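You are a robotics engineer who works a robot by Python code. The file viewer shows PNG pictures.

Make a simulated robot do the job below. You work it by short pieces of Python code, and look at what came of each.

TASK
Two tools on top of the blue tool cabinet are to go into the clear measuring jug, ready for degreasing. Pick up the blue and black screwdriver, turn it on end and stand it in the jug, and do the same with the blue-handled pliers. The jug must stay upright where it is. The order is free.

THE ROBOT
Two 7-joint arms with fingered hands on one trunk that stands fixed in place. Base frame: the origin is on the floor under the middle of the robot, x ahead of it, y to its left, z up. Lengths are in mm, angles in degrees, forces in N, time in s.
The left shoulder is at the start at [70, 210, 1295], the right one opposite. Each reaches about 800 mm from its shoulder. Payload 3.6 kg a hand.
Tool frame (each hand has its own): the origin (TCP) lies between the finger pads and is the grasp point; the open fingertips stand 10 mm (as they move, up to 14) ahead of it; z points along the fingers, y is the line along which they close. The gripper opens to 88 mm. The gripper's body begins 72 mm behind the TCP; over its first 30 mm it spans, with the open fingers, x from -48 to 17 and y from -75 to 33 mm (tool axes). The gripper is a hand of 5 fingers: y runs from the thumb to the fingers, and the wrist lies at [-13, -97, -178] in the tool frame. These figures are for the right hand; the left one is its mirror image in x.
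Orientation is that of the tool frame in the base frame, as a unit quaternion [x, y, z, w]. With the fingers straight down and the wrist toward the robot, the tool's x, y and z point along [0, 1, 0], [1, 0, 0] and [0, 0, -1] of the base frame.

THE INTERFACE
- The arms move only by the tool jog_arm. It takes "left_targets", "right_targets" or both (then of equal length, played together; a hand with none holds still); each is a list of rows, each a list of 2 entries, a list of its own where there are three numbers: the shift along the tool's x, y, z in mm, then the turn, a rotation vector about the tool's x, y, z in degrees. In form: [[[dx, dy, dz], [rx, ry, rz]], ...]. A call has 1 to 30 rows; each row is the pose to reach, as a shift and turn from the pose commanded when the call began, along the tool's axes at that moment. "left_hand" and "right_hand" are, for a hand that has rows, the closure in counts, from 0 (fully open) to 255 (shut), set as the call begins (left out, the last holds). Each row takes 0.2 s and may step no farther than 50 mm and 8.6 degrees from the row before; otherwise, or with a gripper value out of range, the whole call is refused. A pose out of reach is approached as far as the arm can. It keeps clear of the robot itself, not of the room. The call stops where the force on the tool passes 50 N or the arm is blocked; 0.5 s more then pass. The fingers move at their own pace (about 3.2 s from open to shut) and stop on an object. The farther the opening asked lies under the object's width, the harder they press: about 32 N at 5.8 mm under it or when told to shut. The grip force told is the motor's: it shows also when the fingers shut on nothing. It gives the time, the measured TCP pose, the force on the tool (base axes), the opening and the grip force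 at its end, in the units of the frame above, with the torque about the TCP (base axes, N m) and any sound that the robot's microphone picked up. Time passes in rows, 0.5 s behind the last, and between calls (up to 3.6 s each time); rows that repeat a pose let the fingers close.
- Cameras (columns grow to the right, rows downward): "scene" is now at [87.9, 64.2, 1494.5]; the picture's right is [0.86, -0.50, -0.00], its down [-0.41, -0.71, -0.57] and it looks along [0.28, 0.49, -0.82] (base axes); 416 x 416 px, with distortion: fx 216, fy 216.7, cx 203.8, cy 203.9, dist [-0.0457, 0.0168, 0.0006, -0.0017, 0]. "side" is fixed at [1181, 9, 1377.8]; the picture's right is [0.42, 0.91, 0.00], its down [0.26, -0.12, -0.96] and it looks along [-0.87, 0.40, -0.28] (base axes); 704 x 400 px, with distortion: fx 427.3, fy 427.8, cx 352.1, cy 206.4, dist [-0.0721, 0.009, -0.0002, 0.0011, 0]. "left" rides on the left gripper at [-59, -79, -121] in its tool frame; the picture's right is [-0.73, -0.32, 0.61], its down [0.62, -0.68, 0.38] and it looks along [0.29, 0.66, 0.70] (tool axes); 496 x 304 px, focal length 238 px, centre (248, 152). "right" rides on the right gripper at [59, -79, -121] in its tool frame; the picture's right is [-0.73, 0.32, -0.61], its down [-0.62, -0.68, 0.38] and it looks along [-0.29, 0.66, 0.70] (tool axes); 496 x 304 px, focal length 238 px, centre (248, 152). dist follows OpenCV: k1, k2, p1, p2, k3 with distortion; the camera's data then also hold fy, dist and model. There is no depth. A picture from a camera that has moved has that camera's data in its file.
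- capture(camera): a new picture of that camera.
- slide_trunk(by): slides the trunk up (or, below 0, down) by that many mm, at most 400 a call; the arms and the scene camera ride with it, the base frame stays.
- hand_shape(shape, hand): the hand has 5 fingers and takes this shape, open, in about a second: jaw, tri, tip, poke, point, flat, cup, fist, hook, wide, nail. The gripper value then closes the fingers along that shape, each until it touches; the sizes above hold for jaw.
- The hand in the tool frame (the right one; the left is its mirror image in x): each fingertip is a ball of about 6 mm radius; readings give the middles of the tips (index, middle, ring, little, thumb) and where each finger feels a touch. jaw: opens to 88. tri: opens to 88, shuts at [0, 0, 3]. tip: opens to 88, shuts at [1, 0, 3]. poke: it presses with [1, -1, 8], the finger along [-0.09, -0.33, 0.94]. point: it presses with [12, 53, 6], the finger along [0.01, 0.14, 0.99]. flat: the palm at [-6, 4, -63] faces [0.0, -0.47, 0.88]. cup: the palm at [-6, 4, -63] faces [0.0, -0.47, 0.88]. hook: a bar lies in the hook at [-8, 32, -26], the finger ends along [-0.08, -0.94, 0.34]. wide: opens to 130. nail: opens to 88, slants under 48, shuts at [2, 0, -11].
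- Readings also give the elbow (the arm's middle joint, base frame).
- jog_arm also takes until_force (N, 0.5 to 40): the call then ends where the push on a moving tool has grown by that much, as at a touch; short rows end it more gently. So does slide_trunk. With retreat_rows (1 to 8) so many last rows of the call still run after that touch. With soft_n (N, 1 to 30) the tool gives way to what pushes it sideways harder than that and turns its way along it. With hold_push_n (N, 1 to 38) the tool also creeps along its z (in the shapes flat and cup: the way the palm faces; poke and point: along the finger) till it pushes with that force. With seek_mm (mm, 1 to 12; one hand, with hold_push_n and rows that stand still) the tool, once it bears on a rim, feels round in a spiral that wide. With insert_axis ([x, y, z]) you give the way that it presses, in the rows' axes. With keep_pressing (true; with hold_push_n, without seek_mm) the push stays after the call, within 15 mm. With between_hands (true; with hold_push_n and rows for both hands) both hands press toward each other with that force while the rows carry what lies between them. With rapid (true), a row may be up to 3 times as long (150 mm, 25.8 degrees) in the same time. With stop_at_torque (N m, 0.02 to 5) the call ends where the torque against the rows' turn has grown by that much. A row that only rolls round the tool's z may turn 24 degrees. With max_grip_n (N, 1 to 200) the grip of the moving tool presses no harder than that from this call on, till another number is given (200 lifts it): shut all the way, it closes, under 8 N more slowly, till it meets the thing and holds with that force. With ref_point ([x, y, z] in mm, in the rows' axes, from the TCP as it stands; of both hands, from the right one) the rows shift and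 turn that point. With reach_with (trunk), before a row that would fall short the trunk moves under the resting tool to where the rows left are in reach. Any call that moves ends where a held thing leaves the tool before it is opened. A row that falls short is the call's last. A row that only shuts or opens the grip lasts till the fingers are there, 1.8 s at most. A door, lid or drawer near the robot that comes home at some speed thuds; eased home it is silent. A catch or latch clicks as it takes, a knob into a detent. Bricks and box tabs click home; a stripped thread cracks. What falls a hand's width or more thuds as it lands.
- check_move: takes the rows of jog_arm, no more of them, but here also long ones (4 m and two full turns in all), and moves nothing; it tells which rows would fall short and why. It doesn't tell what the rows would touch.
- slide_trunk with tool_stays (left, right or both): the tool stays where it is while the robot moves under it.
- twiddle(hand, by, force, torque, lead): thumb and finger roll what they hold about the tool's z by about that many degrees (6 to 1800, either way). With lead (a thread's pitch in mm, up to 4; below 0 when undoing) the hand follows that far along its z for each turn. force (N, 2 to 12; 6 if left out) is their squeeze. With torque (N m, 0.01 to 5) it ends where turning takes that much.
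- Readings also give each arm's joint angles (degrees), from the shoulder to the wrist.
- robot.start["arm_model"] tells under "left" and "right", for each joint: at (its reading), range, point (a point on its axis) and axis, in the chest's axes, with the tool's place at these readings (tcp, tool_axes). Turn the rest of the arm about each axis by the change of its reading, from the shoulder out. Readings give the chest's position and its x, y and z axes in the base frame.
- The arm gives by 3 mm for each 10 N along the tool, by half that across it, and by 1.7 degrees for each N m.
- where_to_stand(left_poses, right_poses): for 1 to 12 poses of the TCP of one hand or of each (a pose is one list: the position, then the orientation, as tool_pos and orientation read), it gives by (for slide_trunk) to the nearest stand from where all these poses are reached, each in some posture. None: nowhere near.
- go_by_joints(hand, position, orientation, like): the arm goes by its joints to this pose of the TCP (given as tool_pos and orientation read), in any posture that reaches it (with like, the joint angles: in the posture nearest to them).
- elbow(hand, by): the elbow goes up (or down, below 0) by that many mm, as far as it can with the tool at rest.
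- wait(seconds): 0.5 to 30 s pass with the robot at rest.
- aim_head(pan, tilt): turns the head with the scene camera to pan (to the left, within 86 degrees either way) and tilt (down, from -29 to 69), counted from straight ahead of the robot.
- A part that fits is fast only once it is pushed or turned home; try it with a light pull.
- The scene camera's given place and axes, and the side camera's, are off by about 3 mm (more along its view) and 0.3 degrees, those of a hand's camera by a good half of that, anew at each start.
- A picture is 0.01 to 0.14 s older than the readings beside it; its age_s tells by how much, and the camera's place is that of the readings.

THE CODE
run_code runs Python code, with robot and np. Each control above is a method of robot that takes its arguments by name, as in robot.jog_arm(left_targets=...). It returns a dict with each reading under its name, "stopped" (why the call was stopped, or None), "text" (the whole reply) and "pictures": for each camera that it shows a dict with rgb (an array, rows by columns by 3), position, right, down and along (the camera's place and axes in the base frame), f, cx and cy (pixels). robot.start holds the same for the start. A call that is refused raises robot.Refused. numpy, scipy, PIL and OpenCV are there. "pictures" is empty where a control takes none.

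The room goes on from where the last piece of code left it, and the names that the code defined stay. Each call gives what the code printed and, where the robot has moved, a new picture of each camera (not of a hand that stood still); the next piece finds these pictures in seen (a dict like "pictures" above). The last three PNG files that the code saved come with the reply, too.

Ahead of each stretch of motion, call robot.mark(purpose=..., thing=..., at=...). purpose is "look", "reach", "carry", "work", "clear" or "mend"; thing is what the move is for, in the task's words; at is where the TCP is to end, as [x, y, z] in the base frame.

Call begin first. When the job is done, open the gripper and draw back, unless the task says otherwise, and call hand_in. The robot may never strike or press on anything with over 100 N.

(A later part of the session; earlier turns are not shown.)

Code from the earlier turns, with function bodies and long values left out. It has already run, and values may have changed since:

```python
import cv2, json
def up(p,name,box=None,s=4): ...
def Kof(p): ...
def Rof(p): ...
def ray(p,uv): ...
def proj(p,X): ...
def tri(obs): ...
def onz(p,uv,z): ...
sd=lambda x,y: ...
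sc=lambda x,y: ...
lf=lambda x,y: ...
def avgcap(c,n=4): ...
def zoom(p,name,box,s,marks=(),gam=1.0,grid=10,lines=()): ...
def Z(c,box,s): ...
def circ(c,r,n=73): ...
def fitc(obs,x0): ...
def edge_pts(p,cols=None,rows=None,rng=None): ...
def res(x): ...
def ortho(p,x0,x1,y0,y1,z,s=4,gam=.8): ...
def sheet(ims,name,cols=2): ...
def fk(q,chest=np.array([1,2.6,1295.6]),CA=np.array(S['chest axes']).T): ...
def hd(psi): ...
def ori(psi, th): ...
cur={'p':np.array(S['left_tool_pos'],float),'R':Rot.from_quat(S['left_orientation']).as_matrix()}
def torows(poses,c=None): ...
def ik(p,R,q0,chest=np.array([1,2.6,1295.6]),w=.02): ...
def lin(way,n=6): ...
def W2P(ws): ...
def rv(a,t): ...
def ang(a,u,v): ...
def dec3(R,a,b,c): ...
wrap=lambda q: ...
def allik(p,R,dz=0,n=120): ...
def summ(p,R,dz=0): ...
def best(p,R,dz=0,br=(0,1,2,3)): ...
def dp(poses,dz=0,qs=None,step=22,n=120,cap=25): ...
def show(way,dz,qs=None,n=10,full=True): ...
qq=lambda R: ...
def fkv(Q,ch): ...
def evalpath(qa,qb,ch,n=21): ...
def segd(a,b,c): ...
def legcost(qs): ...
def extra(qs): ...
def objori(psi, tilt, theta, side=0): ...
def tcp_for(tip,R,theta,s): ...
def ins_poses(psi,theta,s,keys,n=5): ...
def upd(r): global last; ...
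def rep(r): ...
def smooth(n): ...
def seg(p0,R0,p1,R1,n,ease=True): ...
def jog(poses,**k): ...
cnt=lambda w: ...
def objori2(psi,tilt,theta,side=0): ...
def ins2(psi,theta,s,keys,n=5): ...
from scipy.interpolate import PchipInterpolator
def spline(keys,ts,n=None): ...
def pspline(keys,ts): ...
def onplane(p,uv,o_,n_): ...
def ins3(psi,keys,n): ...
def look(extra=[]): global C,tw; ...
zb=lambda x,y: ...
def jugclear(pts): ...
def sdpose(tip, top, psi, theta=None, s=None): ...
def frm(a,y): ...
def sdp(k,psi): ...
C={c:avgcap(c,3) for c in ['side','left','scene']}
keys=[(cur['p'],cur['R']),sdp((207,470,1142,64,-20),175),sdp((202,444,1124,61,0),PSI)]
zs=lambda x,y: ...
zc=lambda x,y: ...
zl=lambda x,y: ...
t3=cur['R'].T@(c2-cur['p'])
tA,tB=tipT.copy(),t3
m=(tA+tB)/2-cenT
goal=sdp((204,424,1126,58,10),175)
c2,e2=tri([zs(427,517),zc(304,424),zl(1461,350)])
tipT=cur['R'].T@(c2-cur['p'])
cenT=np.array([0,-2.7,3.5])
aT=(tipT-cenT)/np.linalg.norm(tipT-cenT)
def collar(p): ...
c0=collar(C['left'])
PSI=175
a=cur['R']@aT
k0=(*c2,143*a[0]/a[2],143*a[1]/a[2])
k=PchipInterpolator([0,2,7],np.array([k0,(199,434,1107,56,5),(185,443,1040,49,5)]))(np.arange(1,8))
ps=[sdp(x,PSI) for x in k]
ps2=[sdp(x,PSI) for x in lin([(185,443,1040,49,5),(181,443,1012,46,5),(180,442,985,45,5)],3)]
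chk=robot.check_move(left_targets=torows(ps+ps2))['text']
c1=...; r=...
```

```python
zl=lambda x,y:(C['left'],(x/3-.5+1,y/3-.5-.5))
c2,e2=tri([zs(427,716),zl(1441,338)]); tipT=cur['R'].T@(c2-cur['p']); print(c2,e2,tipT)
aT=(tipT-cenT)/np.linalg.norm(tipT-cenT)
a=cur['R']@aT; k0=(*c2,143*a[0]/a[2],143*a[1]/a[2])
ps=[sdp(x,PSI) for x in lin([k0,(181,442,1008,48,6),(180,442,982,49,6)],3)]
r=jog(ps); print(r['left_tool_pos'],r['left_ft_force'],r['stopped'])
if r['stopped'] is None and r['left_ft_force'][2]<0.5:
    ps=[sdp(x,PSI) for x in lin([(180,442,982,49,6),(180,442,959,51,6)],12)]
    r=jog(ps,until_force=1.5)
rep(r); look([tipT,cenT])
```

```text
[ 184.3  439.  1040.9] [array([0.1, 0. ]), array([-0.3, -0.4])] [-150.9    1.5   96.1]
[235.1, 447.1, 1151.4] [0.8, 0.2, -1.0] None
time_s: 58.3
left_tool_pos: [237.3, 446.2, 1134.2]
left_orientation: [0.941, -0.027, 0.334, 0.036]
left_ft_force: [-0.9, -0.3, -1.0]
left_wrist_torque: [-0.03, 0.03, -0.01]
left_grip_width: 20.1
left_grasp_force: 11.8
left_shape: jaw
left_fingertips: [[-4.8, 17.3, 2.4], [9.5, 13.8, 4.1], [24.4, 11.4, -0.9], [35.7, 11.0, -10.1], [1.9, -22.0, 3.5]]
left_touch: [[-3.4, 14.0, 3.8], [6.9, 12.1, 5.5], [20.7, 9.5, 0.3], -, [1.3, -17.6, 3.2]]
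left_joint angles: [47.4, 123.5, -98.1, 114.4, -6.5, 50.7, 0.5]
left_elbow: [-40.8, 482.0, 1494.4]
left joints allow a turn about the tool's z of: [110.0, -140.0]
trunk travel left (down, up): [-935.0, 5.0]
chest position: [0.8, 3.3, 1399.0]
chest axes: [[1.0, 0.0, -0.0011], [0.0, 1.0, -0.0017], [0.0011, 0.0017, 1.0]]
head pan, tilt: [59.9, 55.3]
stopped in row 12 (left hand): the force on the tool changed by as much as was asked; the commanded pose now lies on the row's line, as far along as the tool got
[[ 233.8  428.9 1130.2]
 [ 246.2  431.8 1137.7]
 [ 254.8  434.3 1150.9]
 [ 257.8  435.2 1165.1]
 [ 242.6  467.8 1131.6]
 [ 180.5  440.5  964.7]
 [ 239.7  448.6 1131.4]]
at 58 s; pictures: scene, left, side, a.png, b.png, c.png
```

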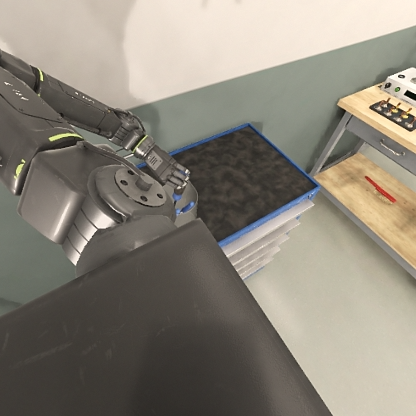

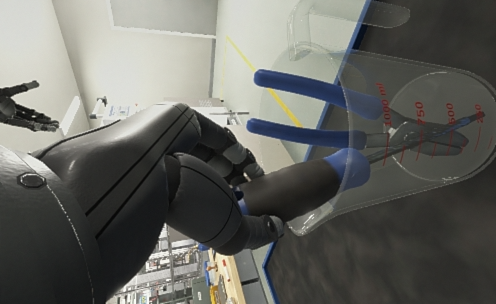

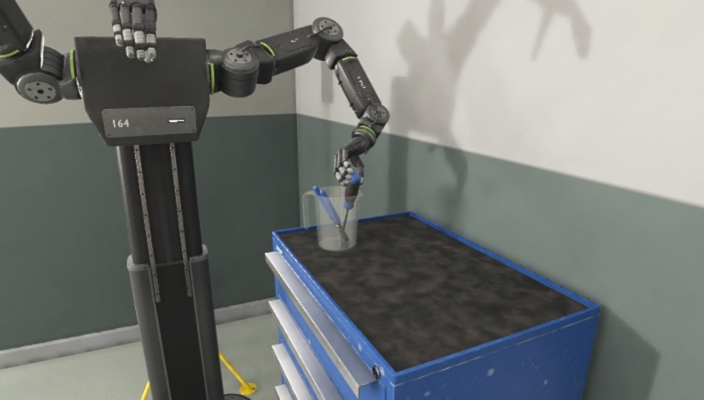

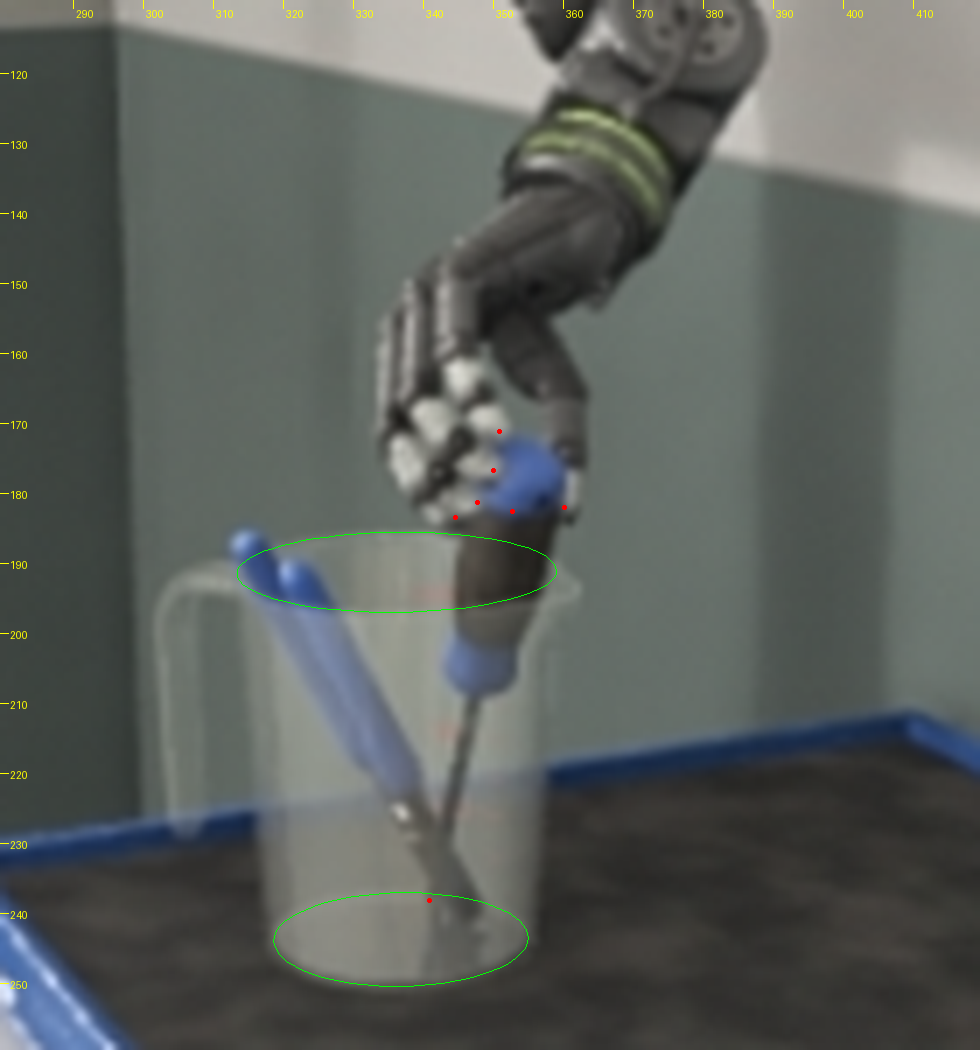

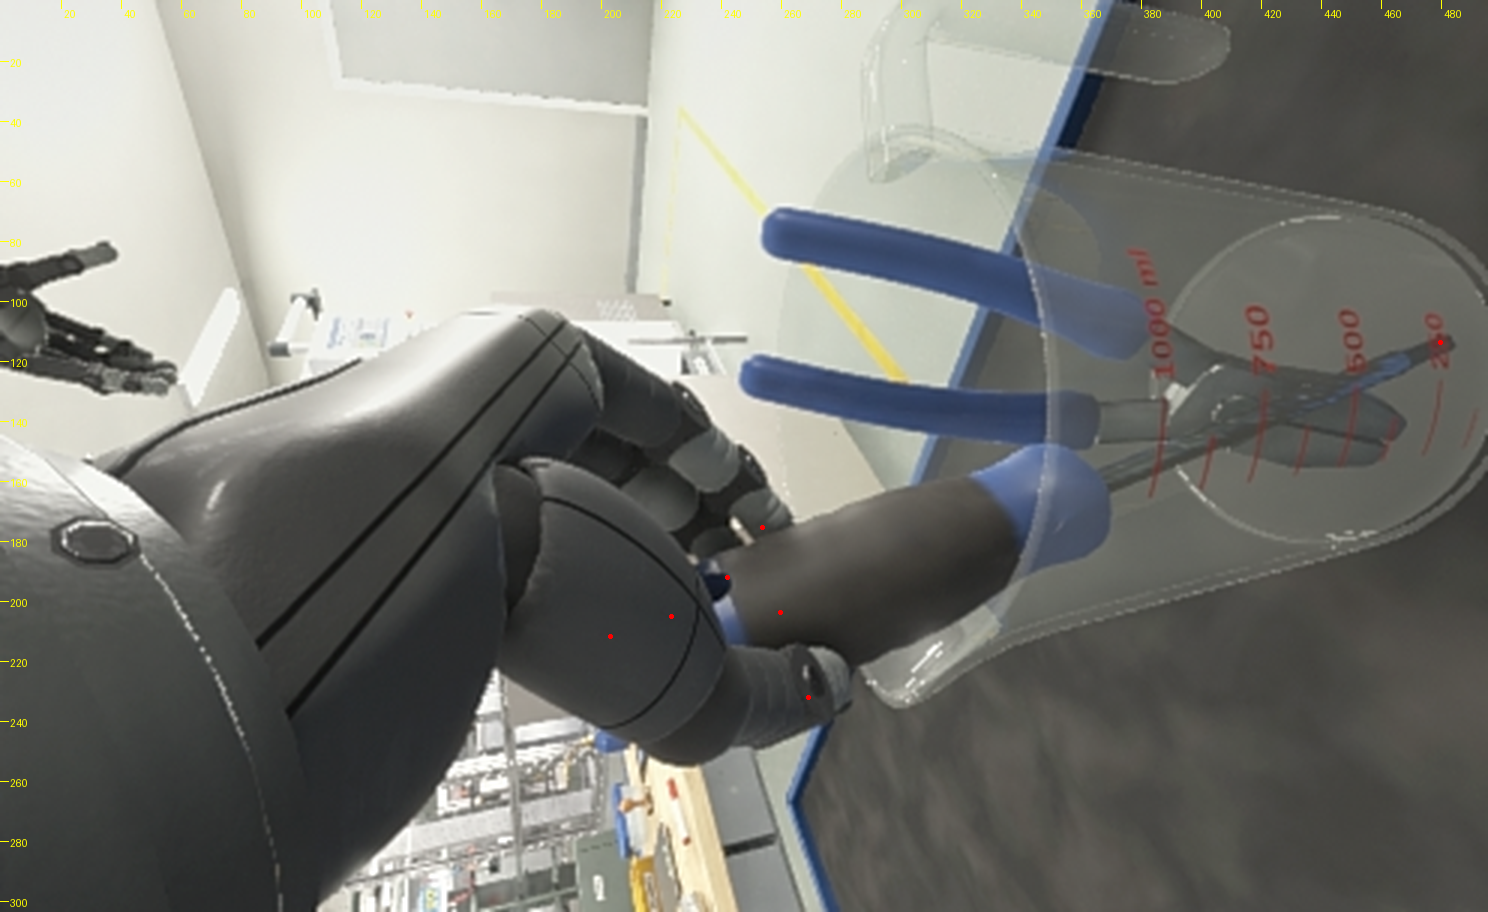

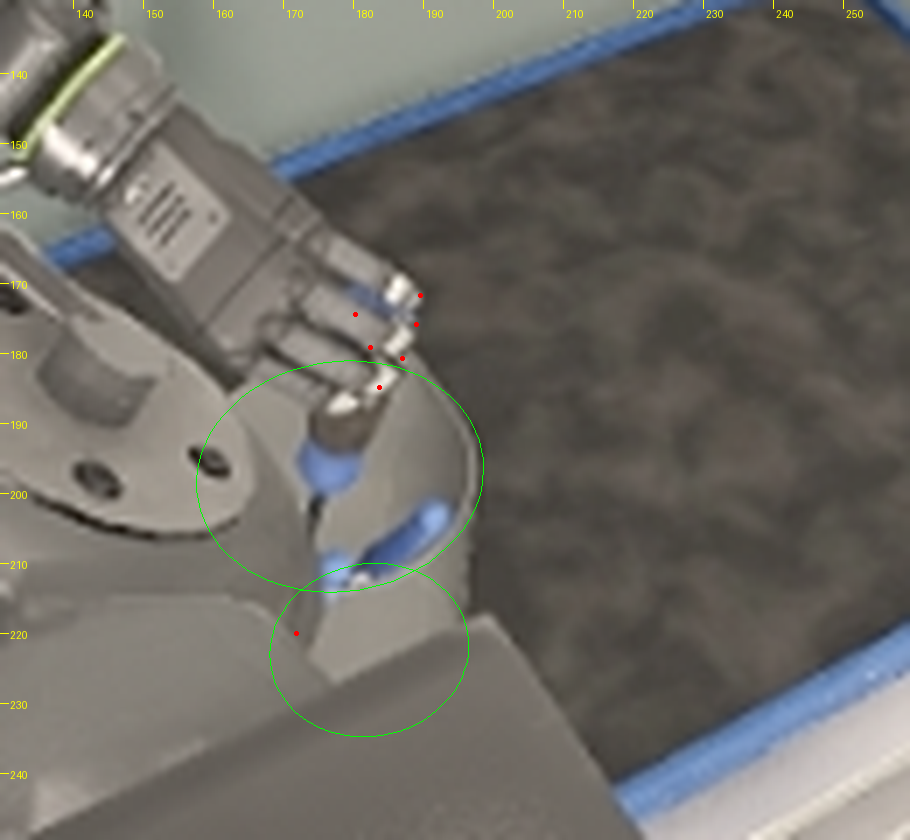

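```python
endp=np.array([225,470,1265.])
robot.mark(purpose='clear',thing='blue and black screwdriver',at=endp.tolist())
r=robot.jog_arm(left_targets=[[[0,0,0],[0,0,0]]],left_hand=65); upd(r)
print(r['time_s'],r['left_grip_width'],r['left_fingertips'],r.get('left_touch'),r['left_ft_force'],[l for l in r['text'].split('\n') if 'sound' in l or 'stopped' in l])
ps=pspline([(cur['p'],cur['R']),(cur['p']+[-12,3,30],cur['R']),(cur['p']+[-14,18,110],cur['R']),(endp,cur['R'])],[0,3,7,9])
chk=robot.check_move(left_targets=torows(ps))['text']; print(chk)
if r['left_grip_width']>52 and not r.get('left_touch') and 'every row' in chk:
    r=jog(ps,left_hand=20)
rep(r); look()
```

```text
60.0 64.1 [[-4.9, 39.3, 3.4], [9.3, 39.0, 3.1], [22.7, 38.9, -0.5], [35.1, 38.2, -11.0], [0.2, -39.2, 1.6]] None [0.2, -0.8, 0.8] []
every row is in reach
left fingertips at the last pose, as now bent (base frame): [[219.0, 430.0, 1261.0], [230.0, 430.0, 1269.0], [239.0, 429.0, 1281.0], [241.0, 432.0, 1297.0], [228.0, 509.0, 1261.0]]
time_s: 62.2
left_tool_pos: [224.0, 468.7, 1264.4]
left_orientation: [0.942, -0.028, 0.334, 0.034]
left_ft_force: [1.3, 0.1, 0.3]
left_wrist_torque: [-0.02, 0.0, -0.02]
left_grip_width: 80.7
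left_grasp_force: 0.1
left_shape: jaw
left_fingertips: [[-5.2, 45.5, 3.6], [9.2, 46.8, 2.5], [23.5, 47.5, -0.4], [35.8, 46.1, -15.3], [0.9, -48.1, 2.1]]
left_joint angles: [42.4, 139.6, -80.8, 114.6, -3.6, 67.4, 11.5]
left_elbow: [-71.0, 430.1, 1559.0]
left joints allow a turn about the tool's z of: [110.0, -120.0]
trunk travel left (down, up): [-935.0, 5.0]
chest position: [0.7, 2.8, 1399.0]
chest axes: [[1.0, 0.0, -0.001], [0.0, 1.0, -0.0013], [0.001, 0.0013, 1.0]]
head pan, tilt: [59.9, 55.3]
[[ 218.8  423.2 1260.4]
 [ 229.2  421.6 1270.4]
 [ 238.4  420.7 1281.7]
 [ 238.7  423.  1300.9]
 [ 229.6  516.4 1261.2]]
at 62 s; pictures: scene, left, side, a.png, b.png, c.png
```

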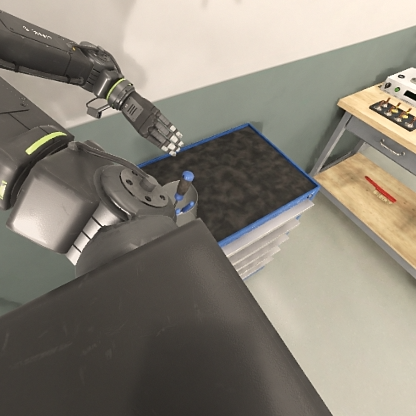

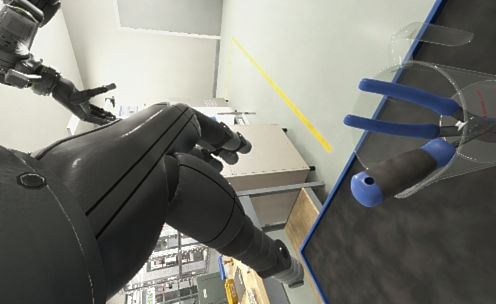

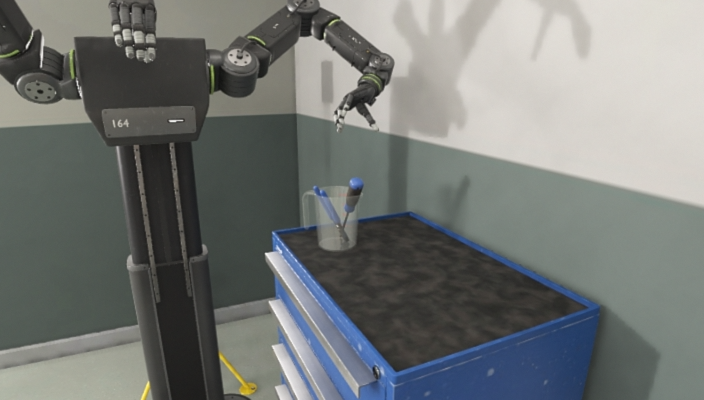

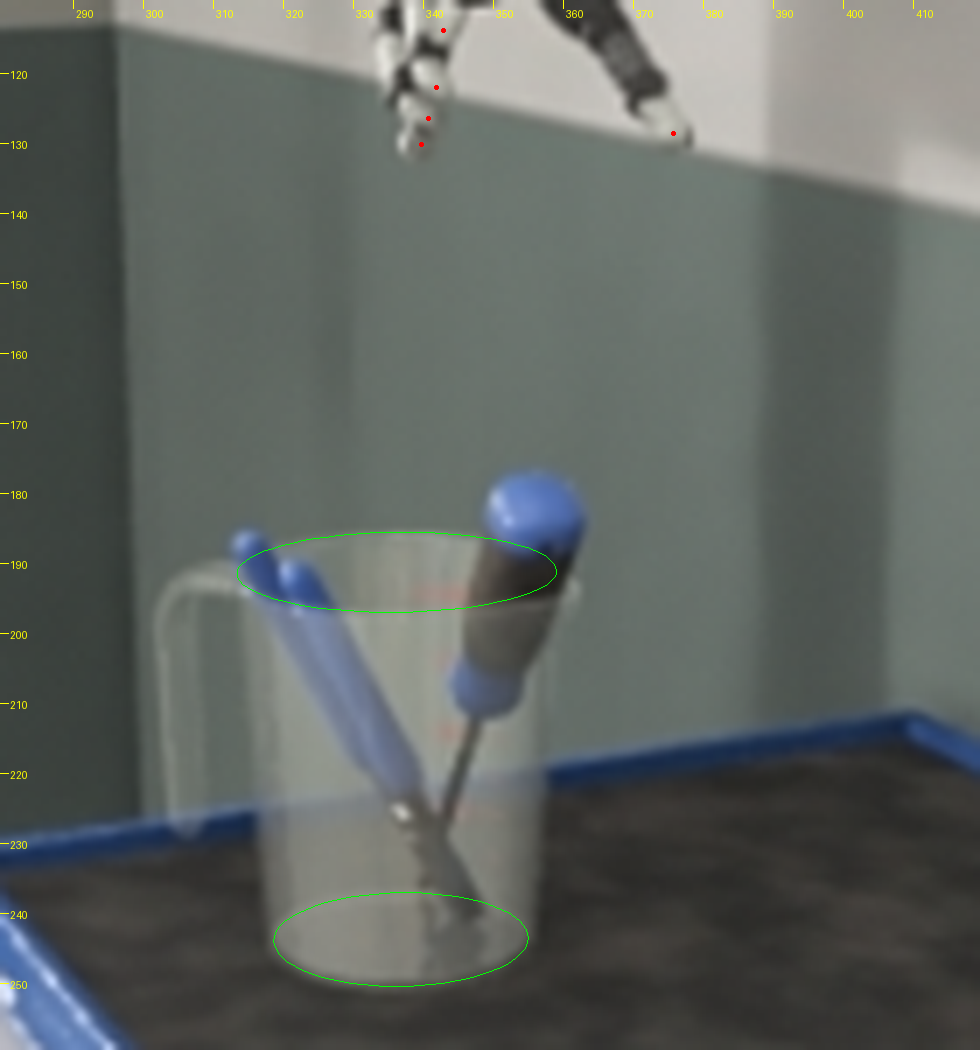

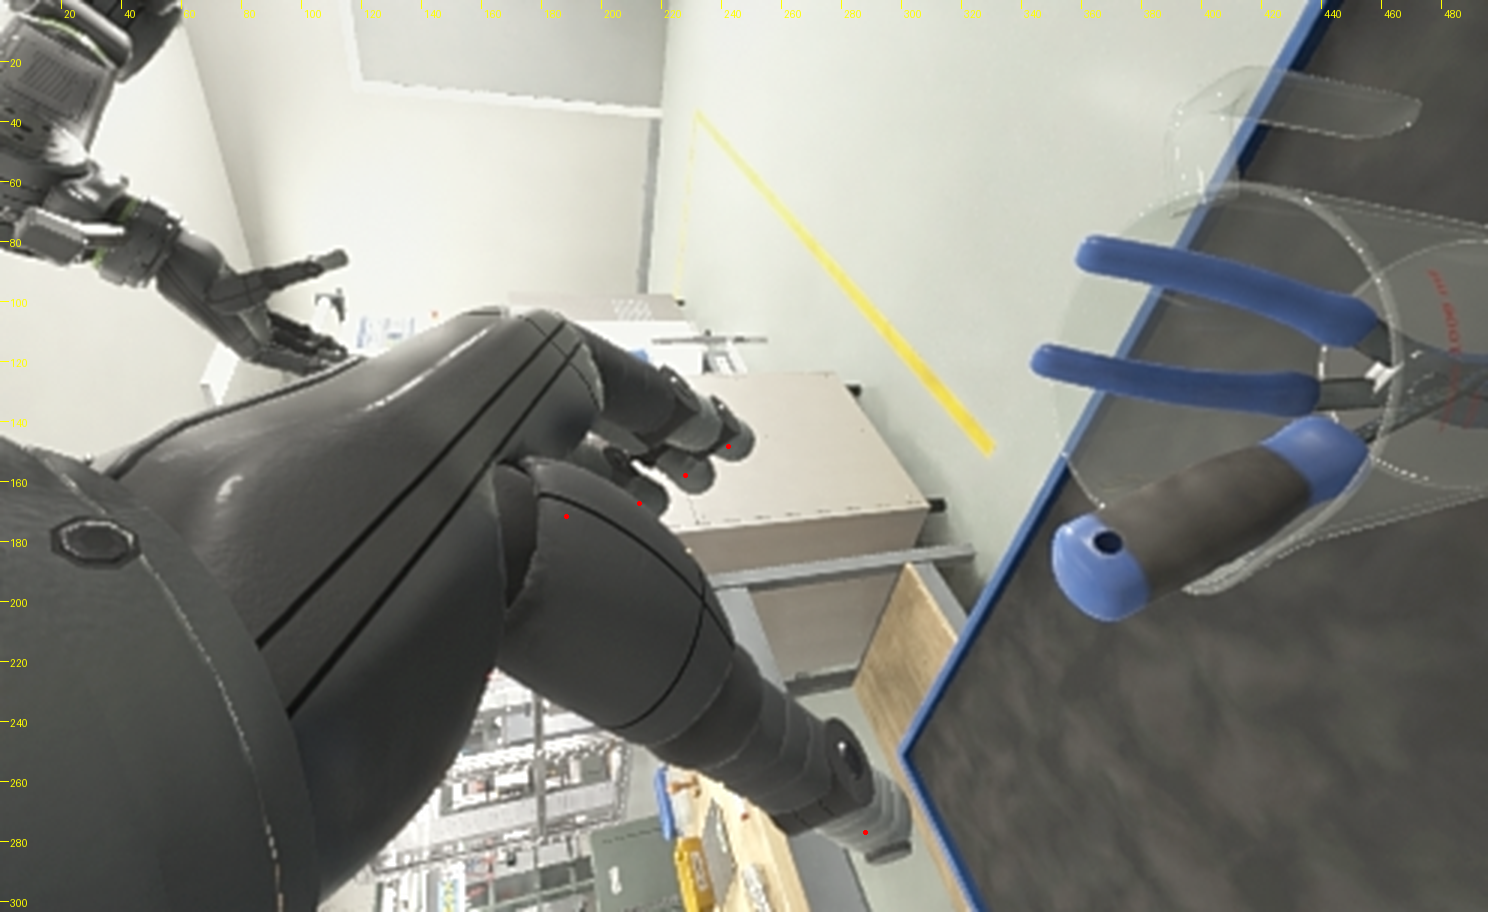

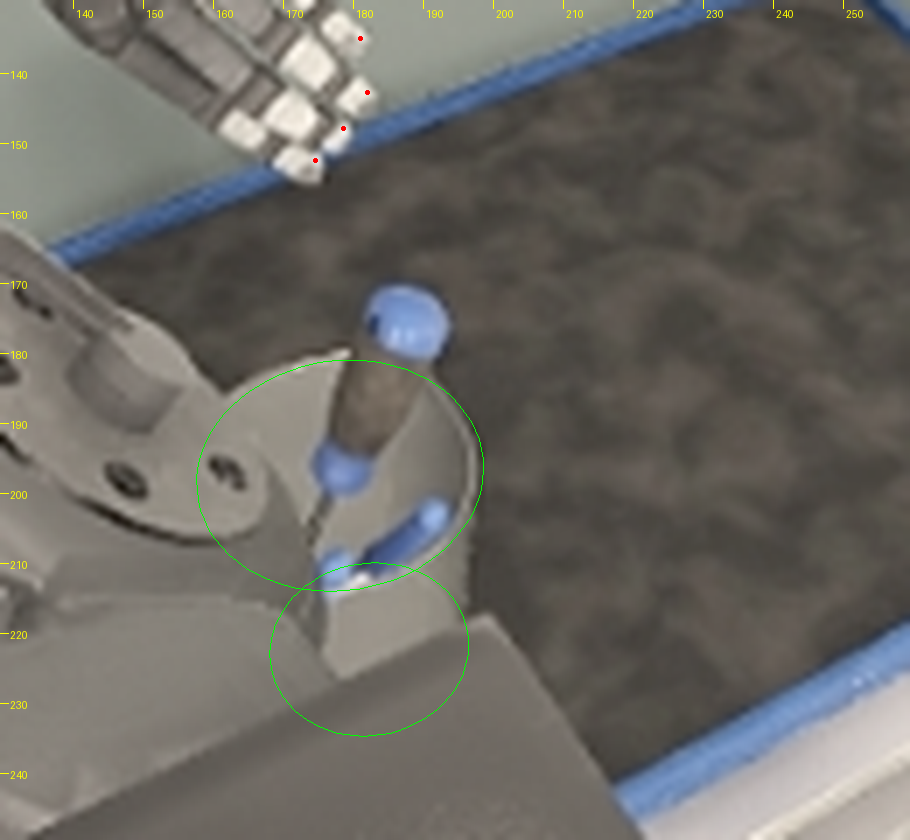

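Request:
hand_in()

```text
Handed in.
```

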